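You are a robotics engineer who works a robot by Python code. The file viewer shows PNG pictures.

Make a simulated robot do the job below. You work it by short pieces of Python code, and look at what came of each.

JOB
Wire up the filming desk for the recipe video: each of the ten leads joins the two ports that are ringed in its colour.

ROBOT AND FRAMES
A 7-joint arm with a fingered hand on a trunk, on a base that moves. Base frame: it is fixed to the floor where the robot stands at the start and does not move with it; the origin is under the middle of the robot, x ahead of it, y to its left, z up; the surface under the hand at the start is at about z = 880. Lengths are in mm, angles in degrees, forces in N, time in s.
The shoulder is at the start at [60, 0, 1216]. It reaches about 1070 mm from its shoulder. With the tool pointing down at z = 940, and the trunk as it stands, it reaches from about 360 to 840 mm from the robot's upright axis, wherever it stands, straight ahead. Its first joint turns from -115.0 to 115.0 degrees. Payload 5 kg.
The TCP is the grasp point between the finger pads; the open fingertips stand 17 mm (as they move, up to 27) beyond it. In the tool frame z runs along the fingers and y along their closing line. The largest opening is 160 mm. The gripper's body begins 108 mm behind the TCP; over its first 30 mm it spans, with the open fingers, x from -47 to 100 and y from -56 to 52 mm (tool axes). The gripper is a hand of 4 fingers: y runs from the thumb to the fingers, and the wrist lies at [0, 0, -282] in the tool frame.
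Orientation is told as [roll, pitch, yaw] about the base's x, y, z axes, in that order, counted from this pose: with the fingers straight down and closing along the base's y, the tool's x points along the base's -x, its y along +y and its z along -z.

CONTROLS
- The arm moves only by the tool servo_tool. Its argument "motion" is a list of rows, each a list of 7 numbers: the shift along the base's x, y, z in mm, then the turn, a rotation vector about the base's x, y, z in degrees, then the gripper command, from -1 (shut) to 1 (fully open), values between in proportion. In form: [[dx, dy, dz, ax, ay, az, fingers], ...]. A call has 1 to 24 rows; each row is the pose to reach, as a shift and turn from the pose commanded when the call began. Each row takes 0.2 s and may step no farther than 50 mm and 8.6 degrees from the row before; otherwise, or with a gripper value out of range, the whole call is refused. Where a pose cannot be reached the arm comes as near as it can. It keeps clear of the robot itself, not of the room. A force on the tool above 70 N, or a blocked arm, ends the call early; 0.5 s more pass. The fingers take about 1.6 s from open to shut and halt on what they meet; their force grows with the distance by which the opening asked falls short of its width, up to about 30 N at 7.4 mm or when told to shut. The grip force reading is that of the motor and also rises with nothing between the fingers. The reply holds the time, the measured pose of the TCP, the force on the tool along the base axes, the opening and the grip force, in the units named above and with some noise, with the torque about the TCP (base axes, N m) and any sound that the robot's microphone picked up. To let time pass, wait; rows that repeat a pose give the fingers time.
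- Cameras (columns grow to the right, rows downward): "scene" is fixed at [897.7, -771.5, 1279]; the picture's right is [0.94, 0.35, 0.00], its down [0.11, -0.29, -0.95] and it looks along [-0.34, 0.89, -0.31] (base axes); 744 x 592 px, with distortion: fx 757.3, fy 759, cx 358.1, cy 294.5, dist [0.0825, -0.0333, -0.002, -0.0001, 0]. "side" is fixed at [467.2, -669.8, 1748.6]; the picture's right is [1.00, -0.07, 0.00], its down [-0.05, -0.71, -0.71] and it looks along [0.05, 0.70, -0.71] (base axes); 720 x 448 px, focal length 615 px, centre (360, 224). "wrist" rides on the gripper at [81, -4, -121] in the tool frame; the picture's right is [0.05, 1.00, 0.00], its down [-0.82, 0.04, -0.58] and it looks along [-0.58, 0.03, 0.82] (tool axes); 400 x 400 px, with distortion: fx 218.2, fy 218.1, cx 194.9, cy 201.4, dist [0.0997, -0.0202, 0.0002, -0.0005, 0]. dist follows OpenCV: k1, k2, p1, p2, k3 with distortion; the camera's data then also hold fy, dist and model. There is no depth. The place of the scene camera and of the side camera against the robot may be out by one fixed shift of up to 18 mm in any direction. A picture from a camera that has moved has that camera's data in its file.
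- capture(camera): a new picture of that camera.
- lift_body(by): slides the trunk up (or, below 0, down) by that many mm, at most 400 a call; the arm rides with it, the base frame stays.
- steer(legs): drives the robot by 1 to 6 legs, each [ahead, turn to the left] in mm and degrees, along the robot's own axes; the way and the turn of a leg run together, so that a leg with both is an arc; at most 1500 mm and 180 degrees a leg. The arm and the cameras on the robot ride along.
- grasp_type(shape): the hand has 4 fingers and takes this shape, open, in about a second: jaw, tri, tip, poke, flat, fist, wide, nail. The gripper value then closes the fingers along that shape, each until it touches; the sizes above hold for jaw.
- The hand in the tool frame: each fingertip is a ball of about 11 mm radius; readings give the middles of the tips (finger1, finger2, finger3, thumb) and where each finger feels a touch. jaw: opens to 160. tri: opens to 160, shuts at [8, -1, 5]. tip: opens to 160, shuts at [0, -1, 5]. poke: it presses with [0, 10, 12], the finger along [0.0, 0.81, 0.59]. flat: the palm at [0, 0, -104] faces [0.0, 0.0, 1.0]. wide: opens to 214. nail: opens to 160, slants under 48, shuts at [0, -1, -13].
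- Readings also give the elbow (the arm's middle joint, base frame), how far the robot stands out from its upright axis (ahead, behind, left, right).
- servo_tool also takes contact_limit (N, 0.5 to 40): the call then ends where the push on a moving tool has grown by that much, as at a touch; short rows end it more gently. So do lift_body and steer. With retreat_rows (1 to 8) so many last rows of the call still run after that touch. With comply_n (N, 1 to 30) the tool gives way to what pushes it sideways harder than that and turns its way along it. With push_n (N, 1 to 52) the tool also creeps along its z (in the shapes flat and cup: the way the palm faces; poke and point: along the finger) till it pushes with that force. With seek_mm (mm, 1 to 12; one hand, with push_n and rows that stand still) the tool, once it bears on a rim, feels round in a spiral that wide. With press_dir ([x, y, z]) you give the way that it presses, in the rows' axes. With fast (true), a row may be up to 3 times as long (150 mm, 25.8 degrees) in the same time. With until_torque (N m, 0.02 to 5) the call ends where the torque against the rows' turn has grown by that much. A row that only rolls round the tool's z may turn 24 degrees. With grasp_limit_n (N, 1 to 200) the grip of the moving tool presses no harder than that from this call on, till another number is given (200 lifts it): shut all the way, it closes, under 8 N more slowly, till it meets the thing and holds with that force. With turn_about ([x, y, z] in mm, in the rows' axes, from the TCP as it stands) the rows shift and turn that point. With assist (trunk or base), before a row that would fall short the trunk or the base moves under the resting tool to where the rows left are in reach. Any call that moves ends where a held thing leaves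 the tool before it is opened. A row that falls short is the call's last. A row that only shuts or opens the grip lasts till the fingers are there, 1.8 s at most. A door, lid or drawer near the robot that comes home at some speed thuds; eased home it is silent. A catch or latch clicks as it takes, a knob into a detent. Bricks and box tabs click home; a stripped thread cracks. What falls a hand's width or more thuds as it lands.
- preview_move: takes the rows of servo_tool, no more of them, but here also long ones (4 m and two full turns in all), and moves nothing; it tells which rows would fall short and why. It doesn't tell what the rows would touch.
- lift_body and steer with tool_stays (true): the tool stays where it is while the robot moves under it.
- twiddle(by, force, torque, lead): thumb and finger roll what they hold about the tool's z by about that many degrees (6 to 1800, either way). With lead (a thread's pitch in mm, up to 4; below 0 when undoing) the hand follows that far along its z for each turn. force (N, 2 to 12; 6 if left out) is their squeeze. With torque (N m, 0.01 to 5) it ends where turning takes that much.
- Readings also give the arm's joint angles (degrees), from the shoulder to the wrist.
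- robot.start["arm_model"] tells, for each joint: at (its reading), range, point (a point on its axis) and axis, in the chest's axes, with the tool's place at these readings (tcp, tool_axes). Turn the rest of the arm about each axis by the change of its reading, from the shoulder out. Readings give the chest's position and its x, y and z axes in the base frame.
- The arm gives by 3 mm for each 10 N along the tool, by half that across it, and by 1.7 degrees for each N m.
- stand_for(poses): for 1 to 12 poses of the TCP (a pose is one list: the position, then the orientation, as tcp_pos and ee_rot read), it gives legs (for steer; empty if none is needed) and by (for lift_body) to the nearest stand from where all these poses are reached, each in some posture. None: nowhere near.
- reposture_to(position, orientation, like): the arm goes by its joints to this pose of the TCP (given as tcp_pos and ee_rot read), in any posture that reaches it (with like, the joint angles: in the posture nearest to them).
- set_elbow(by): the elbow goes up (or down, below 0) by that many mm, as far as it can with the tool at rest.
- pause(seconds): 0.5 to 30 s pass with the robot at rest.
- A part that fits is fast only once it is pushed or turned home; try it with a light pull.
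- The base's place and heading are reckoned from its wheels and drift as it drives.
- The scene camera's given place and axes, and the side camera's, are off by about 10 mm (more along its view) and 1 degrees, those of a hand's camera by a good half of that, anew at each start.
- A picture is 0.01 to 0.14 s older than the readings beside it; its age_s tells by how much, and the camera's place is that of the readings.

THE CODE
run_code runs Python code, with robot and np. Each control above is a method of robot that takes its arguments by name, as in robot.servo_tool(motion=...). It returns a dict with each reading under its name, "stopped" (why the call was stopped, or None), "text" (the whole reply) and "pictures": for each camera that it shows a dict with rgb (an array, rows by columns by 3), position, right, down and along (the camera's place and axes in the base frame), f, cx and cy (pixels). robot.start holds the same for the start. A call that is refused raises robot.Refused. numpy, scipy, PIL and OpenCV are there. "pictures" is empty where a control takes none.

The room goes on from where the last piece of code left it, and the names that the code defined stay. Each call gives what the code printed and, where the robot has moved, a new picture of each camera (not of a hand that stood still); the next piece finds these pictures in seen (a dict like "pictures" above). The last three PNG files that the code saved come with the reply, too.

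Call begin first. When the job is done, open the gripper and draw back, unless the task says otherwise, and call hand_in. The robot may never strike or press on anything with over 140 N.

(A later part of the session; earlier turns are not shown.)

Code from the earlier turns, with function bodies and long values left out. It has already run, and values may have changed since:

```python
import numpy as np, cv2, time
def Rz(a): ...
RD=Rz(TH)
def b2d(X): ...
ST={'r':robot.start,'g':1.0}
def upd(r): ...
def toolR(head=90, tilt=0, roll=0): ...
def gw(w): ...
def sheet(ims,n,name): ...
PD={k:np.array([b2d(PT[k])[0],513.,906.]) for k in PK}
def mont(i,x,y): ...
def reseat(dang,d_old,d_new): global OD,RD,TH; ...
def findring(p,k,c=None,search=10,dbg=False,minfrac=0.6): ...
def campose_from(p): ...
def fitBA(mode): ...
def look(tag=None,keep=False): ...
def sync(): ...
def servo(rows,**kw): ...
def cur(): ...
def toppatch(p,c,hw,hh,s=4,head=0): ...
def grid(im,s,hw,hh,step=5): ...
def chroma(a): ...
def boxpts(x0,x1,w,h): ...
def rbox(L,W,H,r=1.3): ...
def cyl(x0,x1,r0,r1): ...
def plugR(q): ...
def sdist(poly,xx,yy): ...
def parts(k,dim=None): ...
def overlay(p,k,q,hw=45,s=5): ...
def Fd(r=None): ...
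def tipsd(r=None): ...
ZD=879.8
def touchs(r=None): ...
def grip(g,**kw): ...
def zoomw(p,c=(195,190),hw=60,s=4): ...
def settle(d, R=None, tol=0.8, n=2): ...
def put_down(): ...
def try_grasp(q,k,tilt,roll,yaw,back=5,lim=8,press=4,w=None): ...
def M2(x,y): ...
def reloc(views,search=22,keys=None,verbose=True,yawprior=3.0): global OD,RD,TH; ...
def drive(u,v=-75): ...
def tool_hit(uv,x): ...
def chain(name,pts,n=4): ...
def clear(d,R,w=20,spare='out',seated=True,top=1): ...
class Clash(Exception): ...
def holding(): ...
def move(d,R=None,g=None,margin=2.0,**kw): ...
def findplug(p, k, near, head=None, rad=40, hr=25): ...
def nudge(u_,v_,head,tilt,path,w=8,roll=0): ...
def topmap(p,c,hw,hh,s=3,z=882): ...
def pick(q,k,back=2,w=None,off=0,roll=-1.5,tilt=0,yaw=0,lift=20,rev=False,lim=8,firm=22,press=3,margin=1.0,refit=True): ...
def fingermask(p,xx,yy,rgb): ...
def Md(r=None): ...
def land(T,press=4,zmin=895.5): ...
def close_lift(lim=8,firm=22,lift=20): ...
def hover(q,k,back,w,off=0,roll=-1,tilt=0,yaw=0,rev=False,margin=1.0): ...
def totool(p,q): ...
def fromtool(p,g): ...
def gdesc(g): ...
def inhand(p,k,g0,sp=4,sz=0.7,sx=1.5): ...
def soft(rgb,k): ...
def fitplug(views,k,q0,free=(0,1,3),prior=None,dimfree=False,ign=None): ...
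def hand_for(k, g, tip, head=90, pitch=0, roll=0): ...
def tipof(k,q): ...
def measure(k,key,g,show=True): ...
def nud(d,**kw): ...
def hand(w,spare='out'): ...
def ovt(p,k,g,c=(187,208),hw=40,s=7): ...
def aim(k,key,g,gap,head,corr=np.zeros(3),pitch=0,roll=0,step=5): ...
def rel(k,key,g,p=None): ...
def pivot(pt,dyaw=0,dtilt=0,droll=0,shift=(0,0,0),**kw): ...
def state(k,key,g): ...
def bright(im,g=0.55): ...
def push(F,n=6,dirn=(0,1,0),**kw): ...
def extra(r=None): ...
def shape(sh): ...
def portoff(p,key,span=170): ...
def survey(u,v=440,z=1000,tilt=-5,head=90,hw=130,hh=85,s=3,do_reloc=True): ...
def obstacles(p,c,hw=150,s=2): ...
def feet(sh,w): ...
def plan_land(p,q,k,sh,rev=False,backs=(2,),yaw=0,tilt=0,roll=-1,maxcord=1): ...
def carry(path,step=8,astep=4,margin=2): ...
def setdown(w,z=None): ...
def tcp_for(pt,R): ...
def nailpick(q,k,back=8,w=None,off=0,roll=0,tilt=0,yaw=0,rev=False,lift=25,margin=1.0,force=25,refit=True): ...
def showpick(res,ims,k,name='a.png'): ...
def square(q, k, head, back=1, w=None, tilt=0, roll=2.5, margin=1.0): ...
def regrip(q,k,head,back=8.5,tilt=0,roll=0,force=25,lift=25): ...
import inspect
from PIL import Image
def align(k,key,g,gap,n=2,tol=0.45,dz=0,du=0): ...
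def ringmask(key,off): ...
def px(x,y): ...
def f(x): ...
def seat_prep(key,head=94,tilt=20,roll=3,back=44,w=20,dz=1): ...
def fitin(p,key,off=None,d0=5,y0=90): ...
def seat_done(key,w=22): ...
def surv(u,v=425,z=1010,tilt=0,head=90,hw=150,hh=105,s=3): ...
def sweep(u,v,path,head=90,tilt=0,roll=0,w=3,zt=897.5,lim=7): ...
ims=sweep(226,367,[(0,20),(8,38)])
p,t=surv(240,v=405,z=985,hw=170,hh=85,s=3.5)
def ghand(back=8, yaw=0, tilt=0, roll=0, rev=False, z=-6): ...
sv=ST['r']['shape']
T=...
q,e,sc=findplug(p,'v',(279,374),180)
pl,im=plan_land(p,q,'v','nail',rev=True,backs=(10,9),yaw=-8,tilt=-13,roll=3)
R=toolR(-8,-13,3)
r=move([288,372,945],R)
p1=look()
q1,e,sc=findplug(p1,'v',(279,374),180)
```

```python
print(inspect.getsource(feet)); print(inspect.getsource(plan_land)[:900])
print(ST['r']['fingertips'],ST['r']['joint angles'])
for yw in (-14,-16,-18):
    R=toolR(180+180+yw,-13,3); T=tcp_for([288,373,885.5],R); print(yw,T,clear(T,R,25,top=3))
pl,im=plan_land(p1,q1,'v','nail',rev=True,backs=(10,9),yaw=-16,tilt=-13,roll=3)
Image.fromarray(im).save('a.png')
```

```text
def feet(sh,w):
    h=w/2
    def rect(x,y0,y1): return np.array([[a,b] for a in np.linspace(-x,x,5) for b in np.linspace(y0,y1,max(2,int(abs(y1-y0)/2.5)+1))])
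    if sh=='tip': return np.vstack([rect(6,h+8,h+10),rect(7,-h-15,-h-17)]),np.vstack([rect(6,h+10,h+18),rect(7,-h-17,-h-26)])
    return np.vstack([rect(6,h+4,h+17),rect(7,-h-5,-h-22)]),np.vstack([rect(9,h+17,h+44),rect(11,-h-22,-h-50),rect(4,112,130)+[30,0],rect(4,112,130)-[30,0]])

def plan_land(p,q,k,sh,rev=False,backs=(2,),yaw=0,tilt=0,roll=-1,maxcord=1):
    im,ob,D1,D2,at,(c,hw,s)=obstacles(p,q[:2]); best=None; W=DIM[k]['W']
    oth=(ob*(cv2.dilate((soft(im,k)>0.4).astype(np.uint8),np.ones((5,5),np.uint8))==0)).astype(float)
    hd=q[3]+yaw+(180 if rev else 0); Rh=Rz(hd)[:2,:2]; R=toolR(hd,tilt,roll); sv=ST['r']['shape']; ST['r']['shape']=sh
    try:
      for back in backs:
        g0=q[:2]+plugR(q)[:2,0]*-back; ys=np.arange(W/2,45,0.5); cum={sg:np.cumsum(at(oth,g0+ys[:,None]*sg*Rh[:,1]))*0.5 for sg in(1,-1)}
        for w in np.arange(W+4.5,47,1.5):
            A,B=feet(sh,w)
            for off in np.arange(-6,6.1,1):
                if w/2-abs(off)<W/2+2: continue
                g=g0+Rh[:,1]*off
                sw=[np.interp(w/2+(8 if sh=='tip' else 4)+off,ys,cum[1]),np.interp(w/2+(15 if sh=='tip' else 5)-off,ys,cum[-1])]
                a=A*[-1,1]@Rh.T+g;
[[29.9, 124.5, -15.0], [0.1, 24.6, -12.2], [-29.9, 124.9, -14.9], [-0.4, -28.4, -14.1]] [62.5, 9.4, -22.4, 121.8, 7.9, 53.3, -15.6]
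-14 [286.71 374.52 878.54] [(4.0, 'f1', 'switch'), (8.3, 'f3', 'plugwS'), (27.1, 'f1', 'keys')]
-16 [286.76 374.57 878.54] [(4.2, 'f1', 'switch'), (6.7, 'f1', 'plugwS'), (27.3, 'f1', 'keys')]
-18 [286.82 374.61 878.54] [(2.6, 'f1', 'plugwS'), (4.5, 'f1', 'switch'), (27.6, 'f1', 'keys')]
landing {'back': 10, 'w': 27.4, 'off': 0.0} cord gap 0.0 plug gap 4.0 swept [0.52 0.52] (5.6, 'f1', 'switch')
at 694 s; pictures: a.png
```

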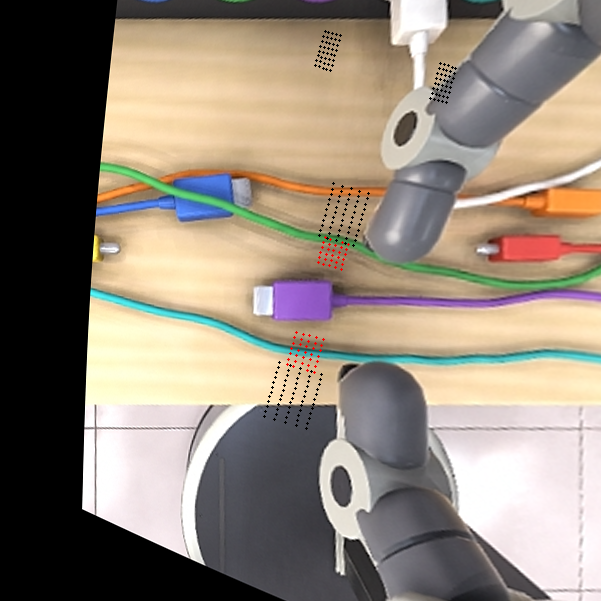

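```python
move([288,365,965],toolR(-15,-13,3))
for w in (22,16,12,8,4,0):
    grip(gw(w)); print(w,ST['r']['grip_width'],ST['r']['finger_force'],ST['r']['fingertips'])
grip(gw(12)); print(ST['r']['grip_width'],ST['r']['fingertips'])
```

```text
22 20.2 0.2 [[30.1, 124.6, -15.5], [-0.2, 21.5, -12.4], [-30.1, 124.7, -14.2], [-0.3, -22.8, -13.8]]
16 14.2 0.0 [[29.8, 117.9, -8.8], [0.2, 13.6, -13.8], [-30.7, 121.3, -10.9], [-0.4, -18.8, -15.2]]
12 12.0 0.1 [[29.8, 121.2, -11.7], [0.1, 13.7, -12.9], [-30.0, 119.2, -9.0], [0.2, -16.5, -14.8]]
8 7.6 0.1 [[29.9, 120.8, -11.3], [0.4, 11.6, -13.4], [-30.4, 122.8, -11.9], [0.1, -15.3, -15.0]]
4 3.3 0.1 [[30.8, 121.9, -13.2], [-0.1, 9.1, -14.3], [-29.6, 121.6, -13.5], [0.1, -13.3, -14.0]]
0 0.1 30.2 [[30.0, 123.3, -12.5], [-0.4, 8.2, -11.7], [-30.2, 123.7, -14.1], [-0.4, -10.7, -14.2]]
11.5 [[29.9, 122.4, -12.1], [-0.1, 15.6, -11.4], [-29.7, 123.8, -14.1], [-0.1, -17.8, -14.4]]
at 701 s; pictures: scene, wrist, side
```

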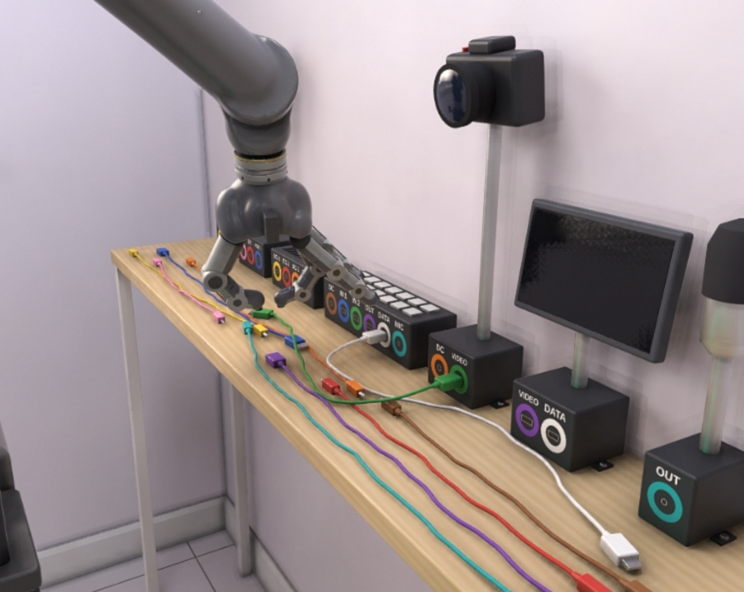

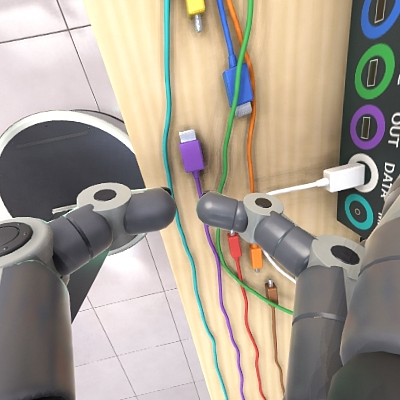

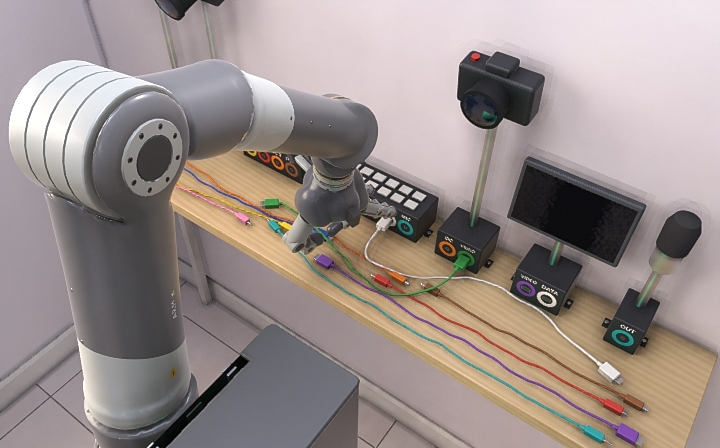

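```python
def spread(q,k,back,w0,w1,yaw=0,tilt=0,roll=0,rev=False,off=0,shift=0,margin=1.0):
    R=toolR(q[3]+yaw+(180 if rev else 0),tilt,roll); gp=q[:3]+plugR(q)@[-back,0,0]+RD.T@R[:,1]*off; T=tcp_for(gp,R)
    grip(gw(w0),grasp_limit_n=200)
    move([T[0],T[1],max(cur()[2],930)],R,margin=margin); move([T[0],T[1],896],step=12,margin=margin); settle([T[0],T[1],896])
    pa=look()
    r=move([cur()[0],cur()[1],874],step=1.2,contact_limit=3,quiet=True,margin=None); print('down',b2d(r['tcp_pos']),tipsd()[:,2]-ZD,touchs())
    y=RD.T@R[:,1]*[1,1,0]; n=4; rows=[list(RD@(y*shift*(i+1)/n))+[0,0,0,gw(w0+(w1-w0)*(i+1)/n)] for i in range(n)]
    servo(rows); print('open',Fd(),tipsd()[:,2]-ZD)
    nud([0,0,20],step=8); pb=look(); return pa,pb
pa,pb=spread(q1,'v',10,24,38,yaw=-15,tilt=-13,roll=3,rev=True)
sheet([zoomw(a,(187,200),80,3) for a in (pa,pb)],2,'a.png')
```

```text
down [286.81 375.52 884.1 ] [31.06 16.54 17.5  16.52] None
open [-0.25  0.44  2.4 ] [30.32 16.31 17.6  16.9 ]
at 711 s; pictures: scene, wrist, side, a.png
```

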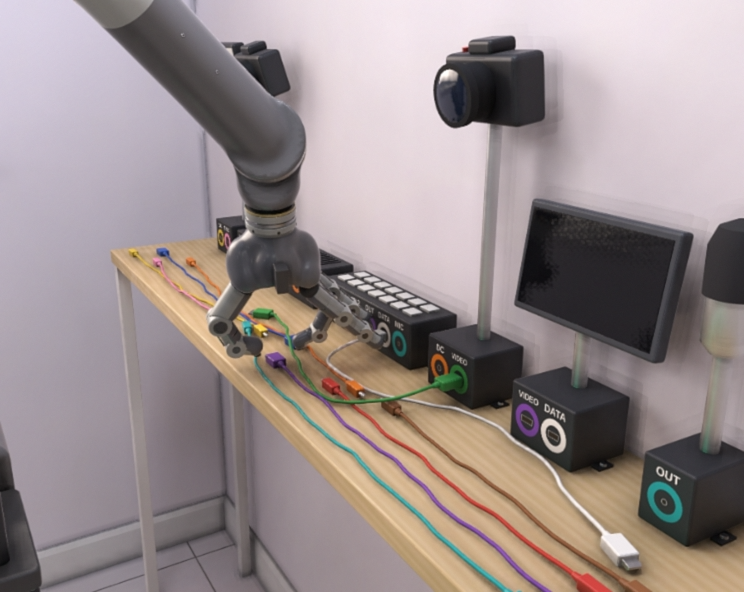

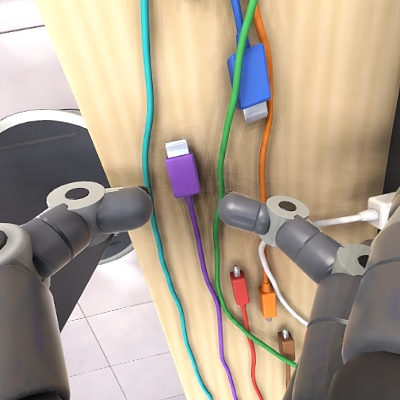

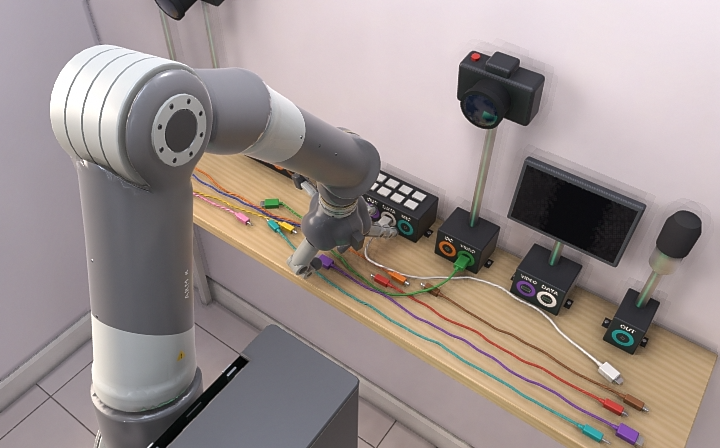

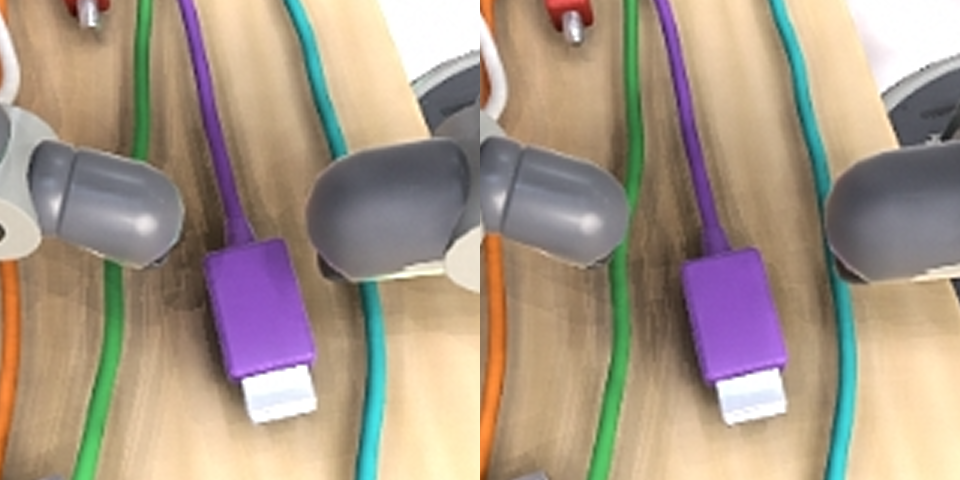

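```python
move([288,372,975]); move([290,380,985],toolR(90,0))
shape('poke'); print(ST['r']['fingertips'],ST['r']['grip_width'])
grip(-1); print(ST['r']['fingertips'],ST['r']['grip_width'],ST['r']['finger_force'])
grip(1); print(ST['r']['fingertips'],ST['r']['grip_width'])
```

```text
SHORT 4.2 0.1
[[29.8, 12.1, -37.7], [-0.2, 15.3, -33.9], [-29.9, 12.1, -36.6], [1.0, 5.9, 3.0]] 0.0
[[29.6, 13.9, -38.6], [0.8, 14.4, -39.0], [-29.3, 14.4, -39.2], [0.0, 2.5, 3.0]] 0.0 0.1
[[29.6, 13.9, -38.6], [0.8, 14.4, -39.0], [-29.3, 14.4, -39.2], [-0.2, -0.3, 3.8]] 0.0
at 723 s; pictures: scene, wrist, side
```

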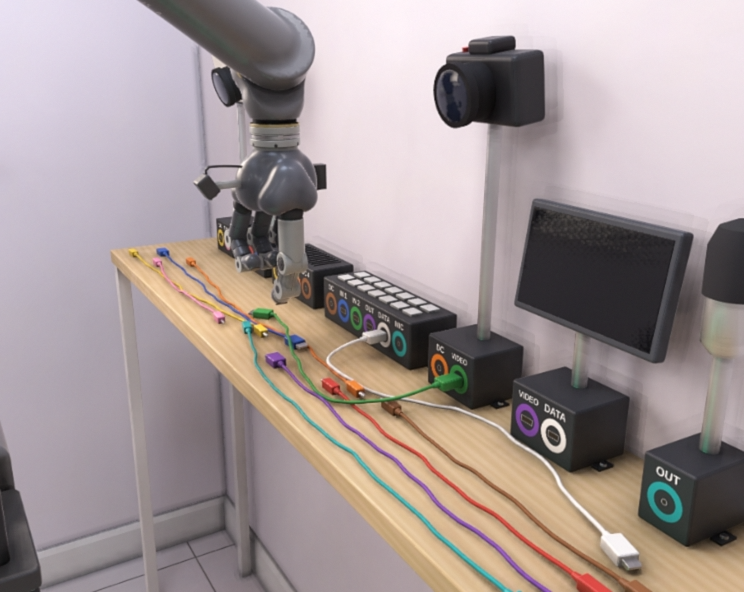

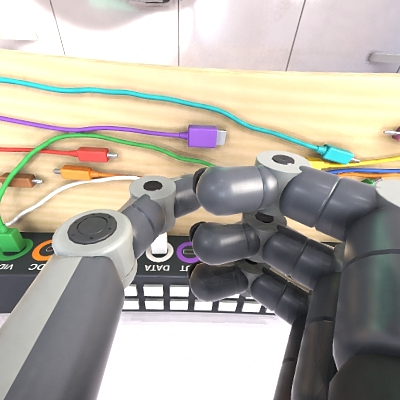

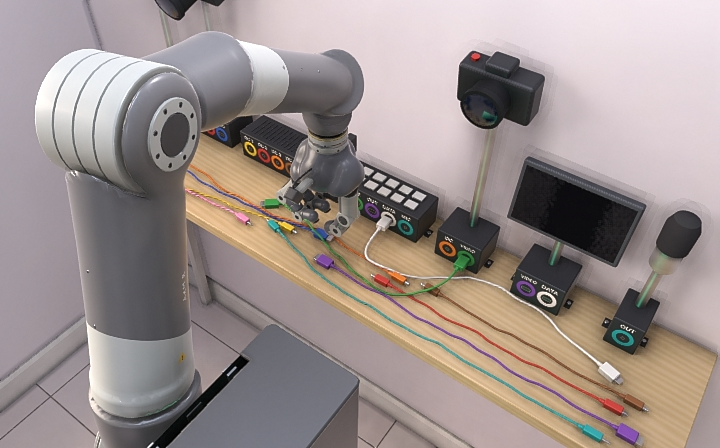

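```python
def poke(u,v,path,head=90,tilt=0,roll=-10,lim=6,press=0.0,zs=922,up=925):
    R=toolR(head,tilt,roll); th=np.array(ST['r']['fingertips'][3]); o=RD.T@R@th
    T=np.array([u,v,0.])-o*[1,1,0]
    move([T[0],T[1],max(cur()[2],zs)] if cur()[2]<935 else [T[0],T[1],935],R,margin=None,quiet=True); move([T[0],T[1],913],margin=None,quiet=True); settle([T[0],T[1],913])
    r=move([cur()[0],cur()[1],890],step=2,contact_limit=2,quiet=True,margin=None)
    z=b2d(r['tcp_pos'])[2]; print('down: ball',tipsd()[3]-[0,0,ZD],touchs())
    c=cur(); c[2]=z+0.3-press; move(c,step=2,margin=None,quiet=True)
    last=np.zeros(2)
    for du,dv in path:
        r=move(c+[du,dv,0],step=4,margin=None,quiet=True,**({'contact_limit':lim} if lim else {})); print('   ',tipsd()[3]-[0,0,ZD],Fd(),r['stopped'])
        dirn=np.array([du,dv])-last; last=np.array([du,dv])
        if r['stopped']: break
    if not press: move(cur()-3*np.r_[dirn/np.linalg.norm(dirn),0],margin=None,quiet=True)
    move([cur()[0],cur()[1],up],margin=None,quiet=True)
poke(310,358,[(0,-12)])
poke(243,372,[(6,-14),(12,-24)])
poke(312,385,[(0,20)])
poke(258,398,[(12,12),(25,16)])
move([290,400,985],toolR(90,0),margin=None); shape('nail'); p=look()
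q,e,sc=findplug(p,'v',(279,374),180); print(q,e,sc)
pl,im=plan_land(p,q,'v','nail',rev=True,backs=(10,9),yaw=-15,tilt=-13,roll=3)
Image.fromarray(im).save('a.png')
```

```text
down: ball [310.51 357.49  15.4 ] [None, None, None, [-0.4, 4.8, 17.7]]
    [309.78 344.79  16.2 ] [0.33 0.69 1.8 ] None
down: ball [242.42 374.31  15.79] None
    [247.27 360.23  16.69] [ 0.86 -0.84  0.1 ] None
    [251.76 348.95  15.88] [0.11 1.55 2.5 ] None
down: ball [312.16 384.51  18.56] None
    [312.17 403.21  18.15] [0.35 0.97 0.4 ] None
down: ball [258.15 398.67  16.09] [None, None, None, [2.9, 3.7, 19.4]]
    [269.65 410.28  17.19] [ 1.51 -0.67 -0.3 ] None
    [285.81 416.4   16.39] [ 0.24  0.34 -0.6 ] None
[278.03 373.22 885.45 180.18   0.     0.  ] 0.17419424317415755 0.9503348
landing {'back': 10, 'w': 28.9, 'off': 3.0} cord gap 3.5 plug gap 4.0 swept [3.61 0.52] (2.5, 'f1', 'switch')
at 758 s; pictures: scene, wrist, side, a.png
```

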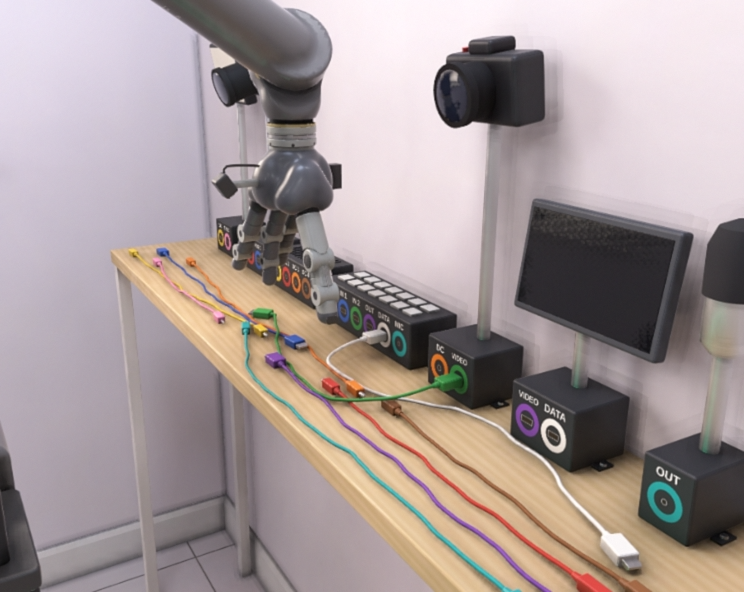

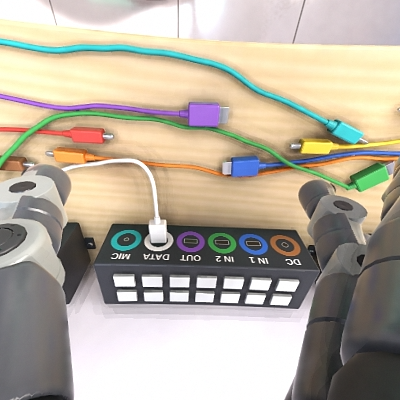

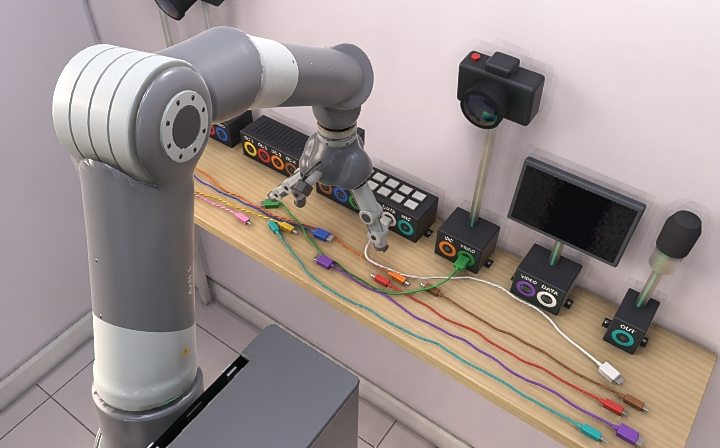

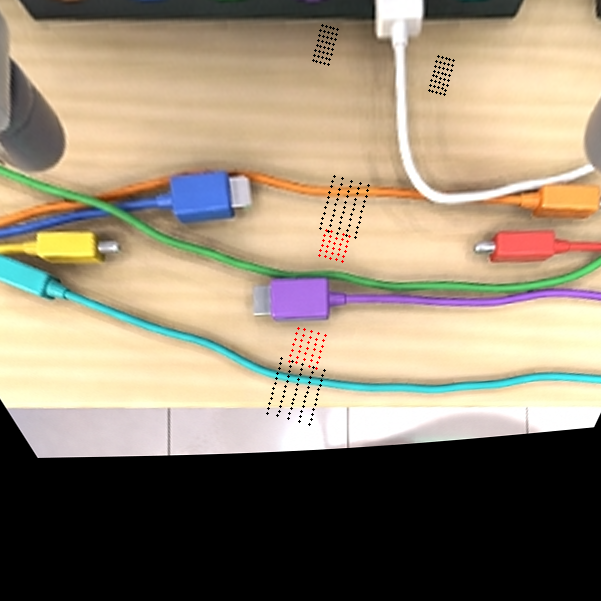

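```python
shape('poke'); grip(1)
poke(228,374,[(2,20),(22,24),(45,27),(75,27),(95,22)])
move([290,400,985],toolR(90,0),margin=None); shape('nail'); p=look()
q,e,sc=findplug(p,'v',(279,374),180); print(q,e,sc)
pl,im=plan_land(p,q,'v','nail',rev=True,backs=(10,9),yaw=-15,tilt=-13,roll=3)
Image.fromarray(im).save('a.png')
```

```text
down: ball [229.9  375.19  13.9 ] [None, None, None, [-1.1, 5.4, 18.0]]
    [230.95 394.09  15.59] [ 1.12 -0.22 -0.3 ] None
    [250.03 399.44  15.59] [-1.86 -0.3   0.5 ] None
    [273.34 400.21  14.47] [-0.46  0.53  1.6 ] None
    [304.09 400.41  16.04] [-1.78 -0.09  4.1 ] None
    [322.28 394.9   16.73] [-1.45 -0.47  2.5 ] None
[276.91 373.12 885.45 179.52   0.     0.  ] 0.19078367849872324 0.947935
landing {'back': 10, 'w': 30.4, 'off': 4.0} cord gap 3.5 plug gap 4.0 swept [4.68 0.  ] (1.8, 'f1', 'switch')
at 777 s; pictures: scene, wrist, side, a.png
```

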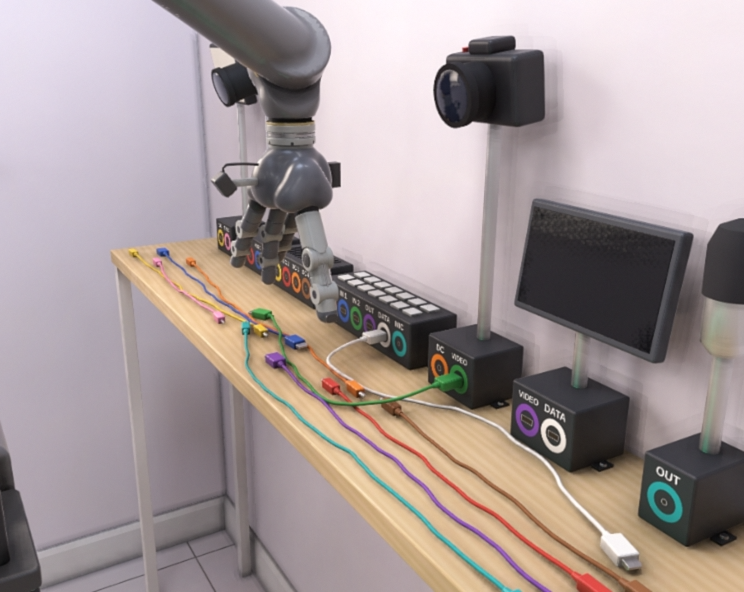

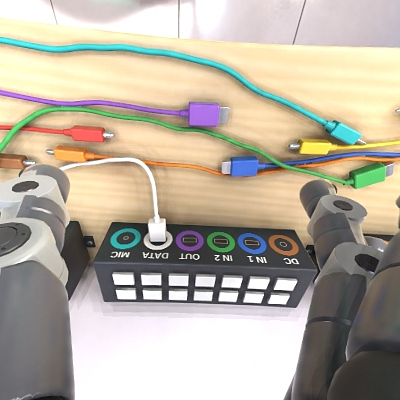

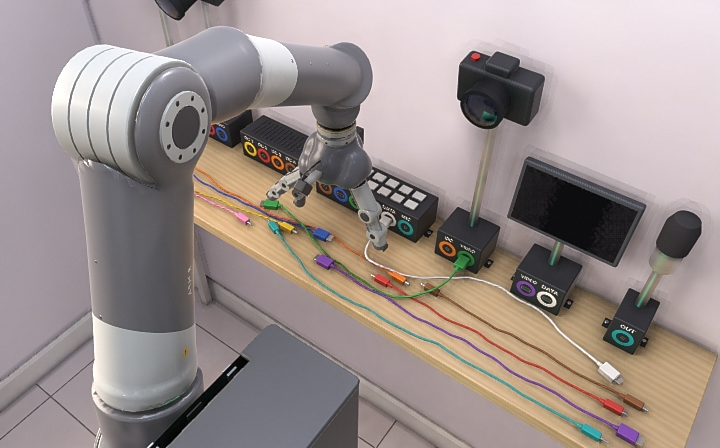

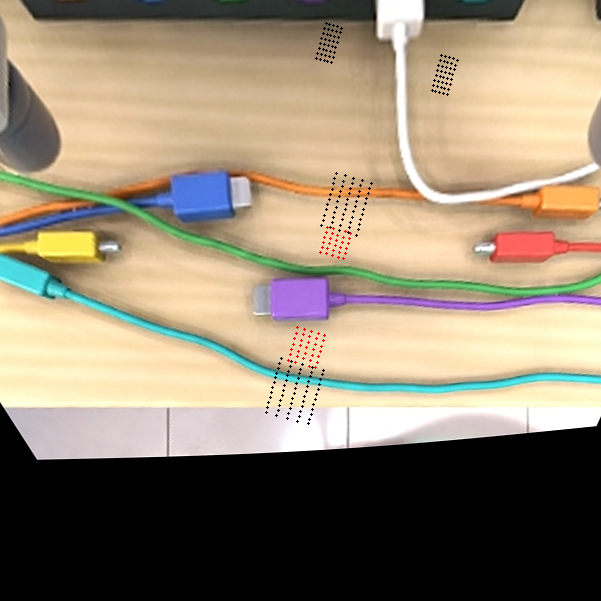

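```python
p,t=surv(100,v=420,z=1000,hw=110,hh=80,s=4)
qg,e,sc=findplug(p,'g',(95,435),200,hr=40); print(qg,e,sc)
Image.fromarray(t).save('a.png'); Image.fromarray(overlay(p,'g',qg)).save('b.png')
```

```text
SHORT 4.2 0.5
reloc [-0.11 -0.25  0.  ] ['bC', 'yP', 'rP', 'oP', 'nP', 'nS', 'bS', 'gS'] rms 0.06 base [455.28 -74.41 180.27]
[ 99.52 428.66 885.45 205.81   0.     0.  ] 0.16243305147785755 0.91216475
at 779 s; pictures: scene, wrist, side, a.png, b.png
```

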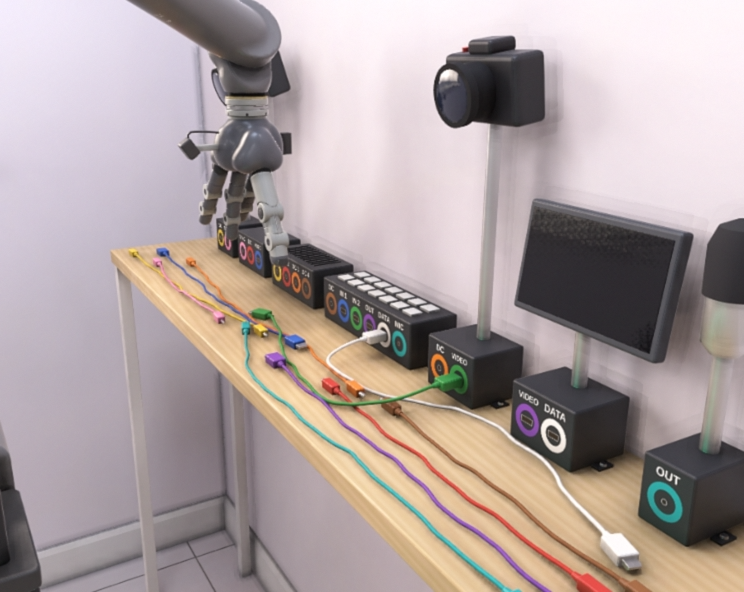

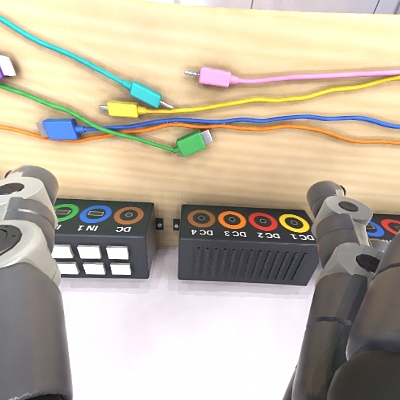

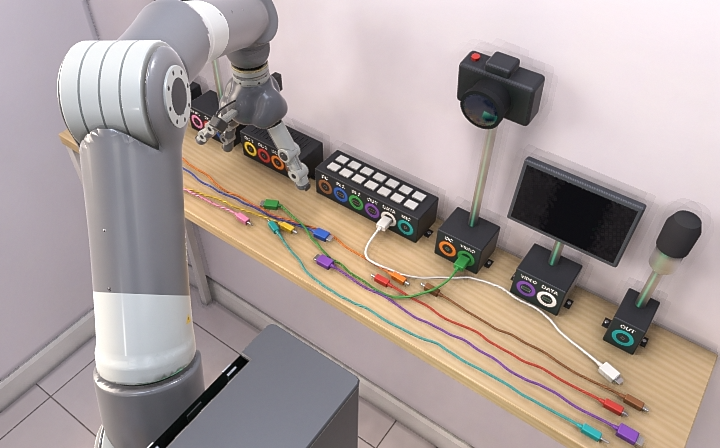

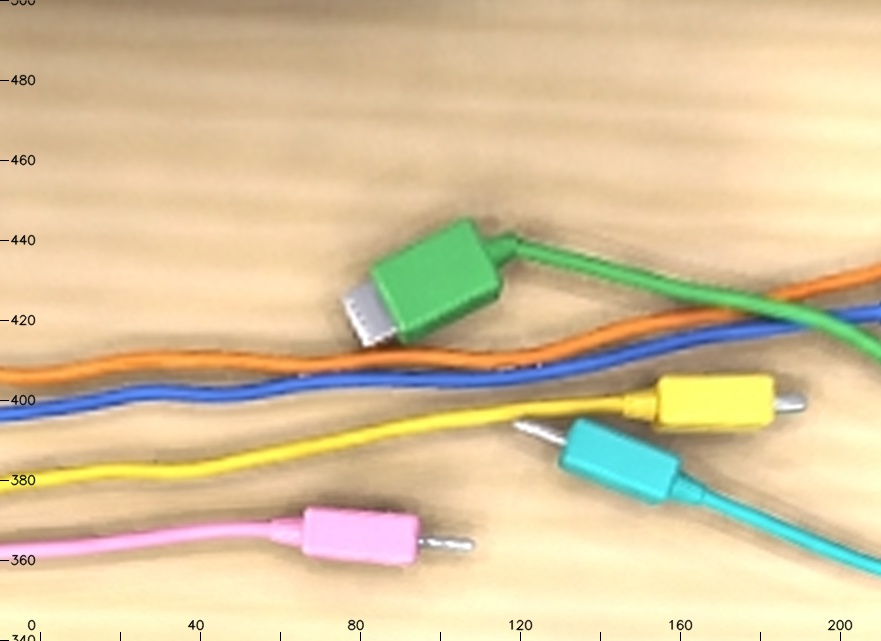

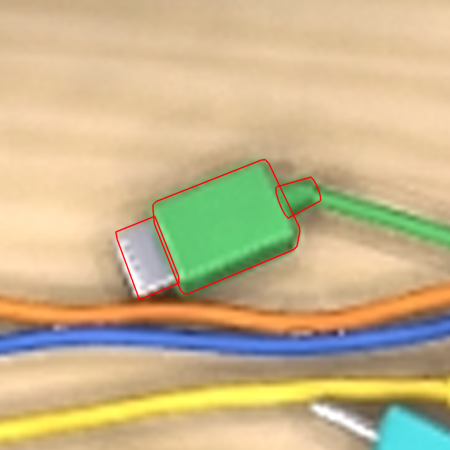

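```python
move([100,425,975]); shape('poke'); grip(1)
def drag(u,v,path,head=90,tilt=0,roll=-10,F=2.5,up=935):
    # path: list of (du,dv,dyaw) from the start
    R=toolR(head,tilt,roll); th=np.array(ST['r']['fingertips'][3]); o=RD.T@R@(th+[0,3.5,14])
    T=np.array([u,v,0.])-o*[1,1,0]
    move([T[0],T[1],max(cur()[2],935)],R,margin=None,quiet=True); move([T[0],T[1],918],margin=None,quiet=True); settle([T[0],T[1],918])
    r=move([cur()[0],cur()[1],902],step=1.5,contact_limit=2,quiet=True,margin=None)
    print('down: ball',tipsd()[3]-[0,0,ZD],touchs())
    if not r['stopped']: print('no plug there'); move([cur()[0],cur()[1],up],margin=None,quiet=True); return False
    push(F,n=3,dirn=(0,0,-1)); last=np.zeros(3)
    for pt in path:
        d=np.array(pt,float)-last; last=np.array(pt,float); n=int(min(24,max(np.ceil(np.hypot(d[0],d[1])/5),np.ceil(abs(d[2])/5),1)))
        rows=[list(RD@np.array([d[0],d[1],0])*(i+1)/n)+[0,0,d[2]*(i+1)/n,ST['g']] for i in range(n)]
        r=servo(rows,push_n=F,press_dir=[0,0,-1]); print('   ',tipsd()[3]-[0,0,ZD],Fd(),r['stopped'])
    move([cur()[0],cur()[1],up],margin=None,quiet=True); return True
drag(qg[0],qg[1],[(-25,6,-15),(-52,10,-28)])
move([170,420,1000],toolR(90,0),margin=None); shape('nail'); p=look()
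Image.fromarray(topmap(p,[190,420],190,90,3)).save('a.png')
```

```text
down: ball [101.1  429.03  28.13] [None, None, None, [2.3, 3.6, 18.8]]
    [ 77.42 436.11  25.59] [-0.36 -0.05 -0.3 ] None
    [ 50.08 438.85  20.29] [ 0.45 -0.67  0.7 ] None
at 793 s; pictures: scene, wrist, side, a.png
```

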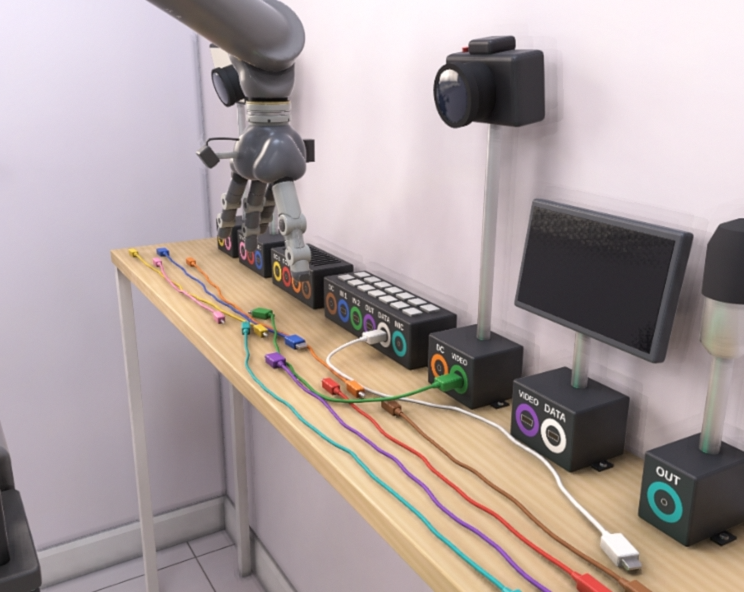

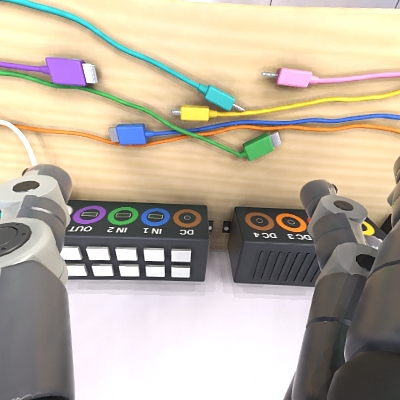

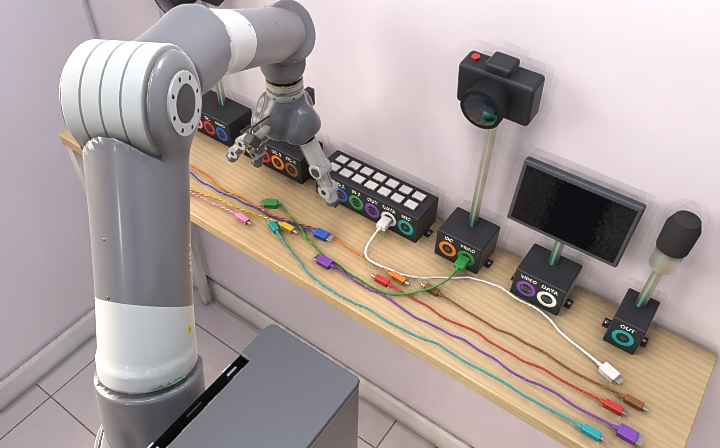

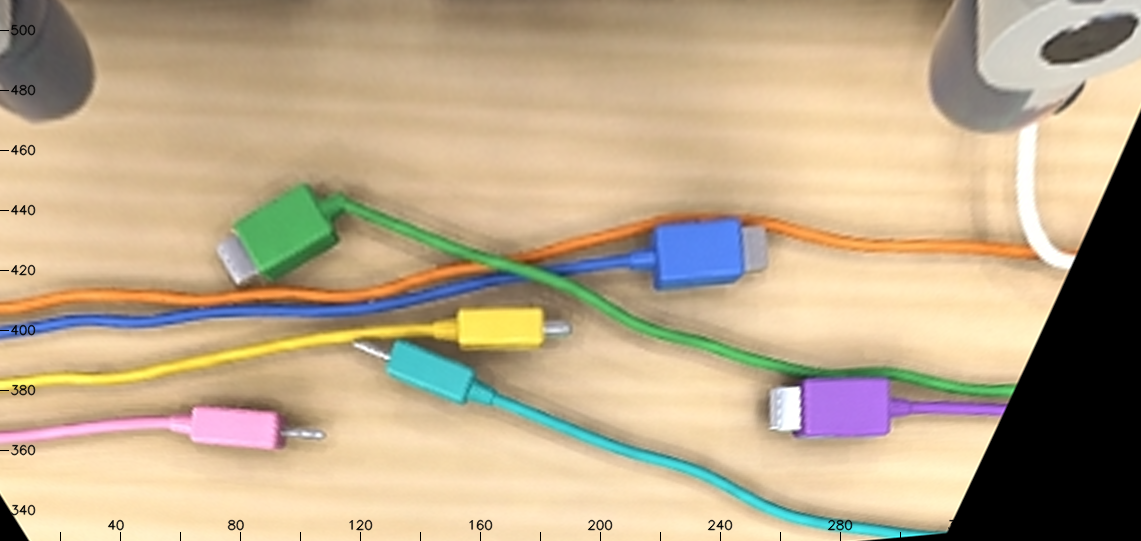

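```python
print(ST['r']["joints allow a turn about the tool's z of"],ST['r']['joint angles'],[ (j['range']) for j in robot.start['arm_model']['joints']] if isinstance(robot.start['arm_model'],dict) and 'joints' in robot.start['arm_model'] else robot.start['arm_model'])
move([100,420,1000],toolR(90,0)); p=look(); print(ST['r']["joints allow a turn about the tool's z of"],ST['r']['joint angles'])
qg,e,sc=findplug(p,'g',(97,431),205,hr=30); print(qg,e,sc)
ims=[]
for sh,yw in (('nail',0),('nail',12),('nail',22),('tip',0)):
    pl,im=plan_land(p,qg,'g',sh,backs=(8,10,5) if sh=='nail' else (2,5),yaw=yw,roll=0 if sh=='nail' else -1); ims.append(im[150:450,150:450])
sheet(ims,4,'a.png')
```

```text
Traceback (most recent call last):
  File "code122", line 1, in <module>
    print(ST['r']["joints allow a turn about the tool's z of"],ST['r']['joint angles'],[ (j['range']) for j in robot.start['arm_model']['joints']] if isinstance(robot.start['arm_model'],dict) and 'joints' in robot.start['arm_model'] else robot.start['arm_model'])
          ~~~~~~~^^^^^^^^^^^^^^^^^^^^^^^^^^^^^^^^^^^^^^^^^^^^^
KeyError: "joints allow a turn about the tool's z of"
at 793 s; pictures: none, as the robot has not moved
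```

```python
def jr(): return ST['r'].get("joints allow a turn about the tool's z of"),ST['r']['joint angles']
print(robot.start['arm_model'])
move([100,420,1000],toolR(90,0)); p=look(); print(jr())
qg,e,sc=findplug(p,'g',(97,431),205,hr=30); print(qg,e,sc)
ims=[]
for sh,yw in (('nail',0),('nail',12),('nail',22),('tip',0)):
    pl,im=plan_land(p,qg,'g',sh,backs=(8,10,5) if sh=='nail' else (2,5),yaw=yw,roll=0 if sh=='nail' else -1); ims.append(im[150:450,150:450])
sheet(ims,4,'a.png')
```

```text
{'at': [-14.05, 13.07, 1.85, 106.66, -20.07, 70.87, -93.49], 'range': [[-112.0, 112.0], [-18.0, 155.0], [-147.0, 147.0], [2.0, 147.0], [-164.0, 164.0], [-164.0, 164.0], [-172.0, 172.0]], 'point': [[60.0, -0.1, -99.9], [59.9, -0.1, 0.1], [85.4, 6.2, 113.1], [181.8, 31.7, 368.0], [305.7, 67.1, 340.0], [528.8, 131.5, 207.4], [528.8, 131.5, 137.4]], 'axis': [[0.0, 0.0001, -1.0], [-0.2428, 0.9701, 0.0001], [0.2193, 0.0548, 0.9741], [-0.2733, 0.9619, 0.0074], [0.8344, 0.2408, -0.4958], [0.0528, 0.8644, -0.5], [0.0001, 0.0001, -1.0]], 'slides': [False, False, False, False, False, False, False], 'tcp': [528.8, 131.5, -74.3], 'tool_axes': [[-1.0, 0.0001, -0.0001], [0.0001, 1.0, 0.0001], [0.0001, 0.0001, -1.0]]}
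([350.0, -100.0], [50.9, 25.7, -10.5, 87.6, -18.1, 80.0, -84.7])
[ 96.61 430.71 885.45 209.     0.     0.  ] 0.17202189534308843 0.899866
landing {'back': 8, 'w': 27.4, 'off': 0.0} cord gap 0.0 plug gap 0.0 swept [0. 0.] (5.9, 'thumb', 'power')
landing {'back': 8, 'w': 27.4, 'off': 0.0} cord gap 0.0 plug gap 0.0 swept [0. 0.] (13.8, 'thumb', 'power')
landing {'back': 8, 'w': 27.4, 'off': 0.0} cord gap 0.0 plug gap 0.0 swept [0. 0.] (22.0, 'thumb', 'power')
landing {'back': 2, 'w': 27.4, 'off': 0.0} cord gap 0.0 plug gap 0.0 swept [0.57 0.  ] (12.6, 'thumb', 'power')
at 794 s; pictures: scene, wrist, side, a.png
```

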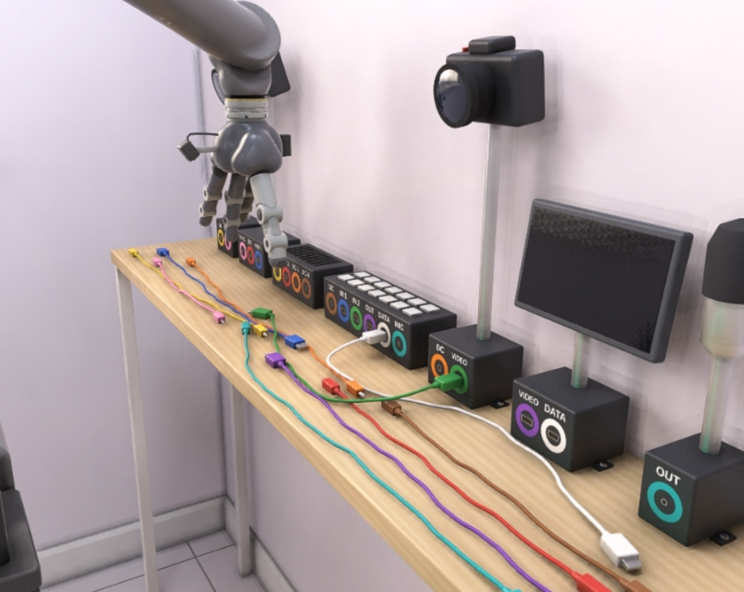

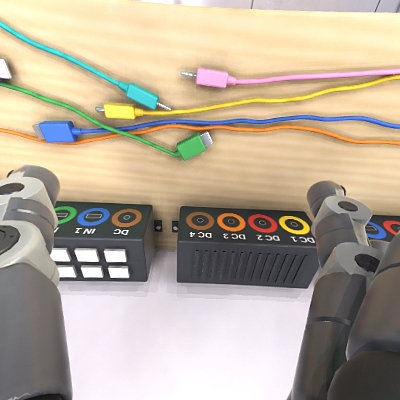

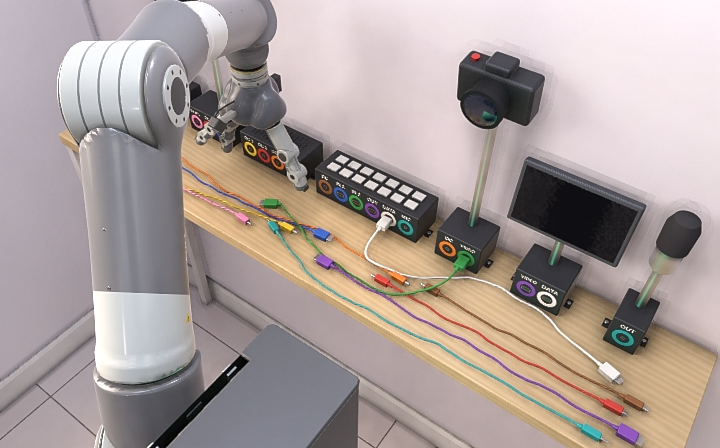

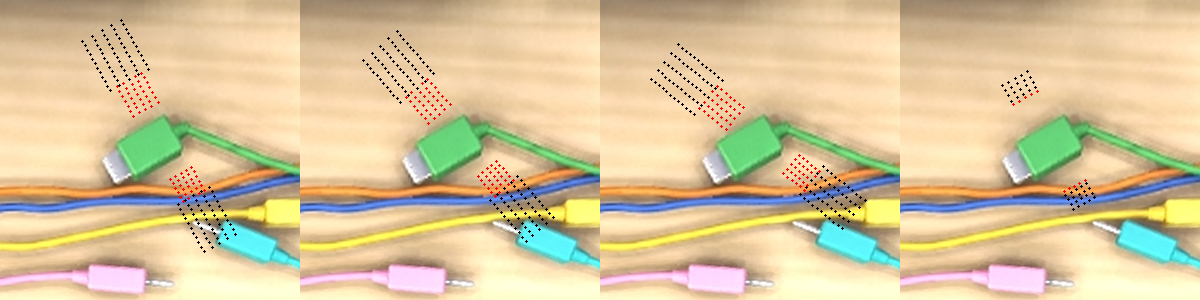

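```python
def sp(t): print(t,ST['r']['grip_width'],ST['r']['finger_force'],ST['r']['fingertips'])
shape('tip'); sp('open')
grip(gw(3),grasp_limit_n=200); sp('3'); upd(robot.pause(seconds=2)); sp('wait')
grip(gw(20)); sp('20'); grip(gw(8)); sp('8'); grip(gw(3)); sp('3'); grip(-1); sp('shut');upd(robot.pause(seconds=2)); sp('wait')
grip(gw(20)); sp('20'); grip(-1,grasp_limit_n=10); sp('lim10'); grip(gw(20),grasp_limit_n=200); sp('20')
shape('nail'); grip(gw(25)); sp('n25'); grip(-1); sp('shut'); upd(robot.pause(seconds=2)); sp('wait'); grip(gw(25)); sp('n25'); grip(-1,grasp_limit_n=25); sp('lim25'); upd(robot.pause(seconds=2)); sp('wait');grip(gw(25),grasp_limit_n=200); sp('n25')
```

```text
open 160.0 0.1 [[29.5, 124.6, -15.3], [-0.2, 90.2, 6.8], [-30.0, 123.6, -15.0], [0.0, -92.4, 3.9]]
3 28.6 0.1 [[29.5, 124.6, -15.3], [-0.1, 19.8, 5.7], [-30.0, 123.6, -15.0], [-0.3, -33.2, 3.9]]
wait 0.0 30.3 [[29.9, 118.3, -8.8], [-0.2, 4.3, 5.7], [-29.7, 117.2, -8.6], [-0.4, -10.8, 2.2]]
20 20.5 0.0 [[30.1, 123.5, -12.9], [0.0, 20.3, 5.1], [-30.3, 124.0, -13.9], [0.3, -23.5, 3.9]]
8 7.8 0.1 [[30.9, 123.8, -14.2], [0.6, 13.4, 6.0], [-29.8, 123.1, -12.8], [0.6, -16.7, 3.8]]
3 0.0 30.2 [[29.7, 119.1, -9.8], [-0.2, 6.4, 5.4], [-29.7, 119.8, -11.6], [0.5, -9.5, 4.4]]
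shut 0.0 30.1 [[30.3, 108.2, -2.2], [-0.2, 6.4, 5.4], [-29.8, 104.7, 0.2], [-1.0, -10.4, 3.3]]
wait 0.0 30.1 [[30.5, 102.6, 2.1], [-0.2, 6.4, 5.4], [-29.9, 94.3, 5.3], [-1.0, -10.4, 3.3]]
20 19.4 0.1 [[29.8, 124.3, -14.4], [0.1, 19.7, 6.2], [-30.3, 123.6, -15.3], [-0.1, -21.8, 4.3]]
lim10 0.0 9.9 [[29.2, 120.7, -12.7], [-0.1, 8.7, 5.1], [-30.1, 122.2, -13.3], [-0.4, -10.8, 4.1]]
20 19.8 0.0 [[31.1, 124.9, -15.3], [0.9, 20.2, 6.3], [-30.2, 122.5, -14.1], [0.5, -22.5, 4.1]]
n25 23.6 0.0 [[29.3, 119.1, -10.8], [-0.3, 21.9, -12.3], [-30.6, 122.7, -13.4], [-0.2, -24.9, -13.6]]
shut 0.3 22.8 [[30.2, 125.1, -14.9], [0.5, 7.1, -11.1], [-29.9, 122.6, -11.6], [0.6, -12.1, -13.2]]
wait 0.3 30.2 [[29.6, 96.7, 4.2], [0.4, 5.0, -12.3], [-30.5, 95.0, 3.1], [0.0, -10.6, -15.5]]
n25 23.9 0.0 [[29.9, 123.4, -15.2], [-0.1, 23.3, -12.5], [-30.0, 123.7, -14.5], [-0.4, -26.6, -13.5]]
lim25 0.0 18.0 [[29.9, 123.4, -15.2], [-0.4, 7.8, -11.5], [-30.0, 123.7, -14.5], [-0.2, -11.3, -13.1]]
wait 0.0 25.2 [[30.3, 93.9, 5.4], [0.2, 6.1, -11.5], [-30.2, 95.0, 5.6], [0.1, -10.9, -15.5]]
n25 24.5 0.1 [[29.6, 124.0, -14.4], [0.8, 22.4, -11.9], [-30.5, 125.4, -15.4], [0.1, -24.7, -13.8]]
at 825 s; pictures: scene, wrist, side
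```

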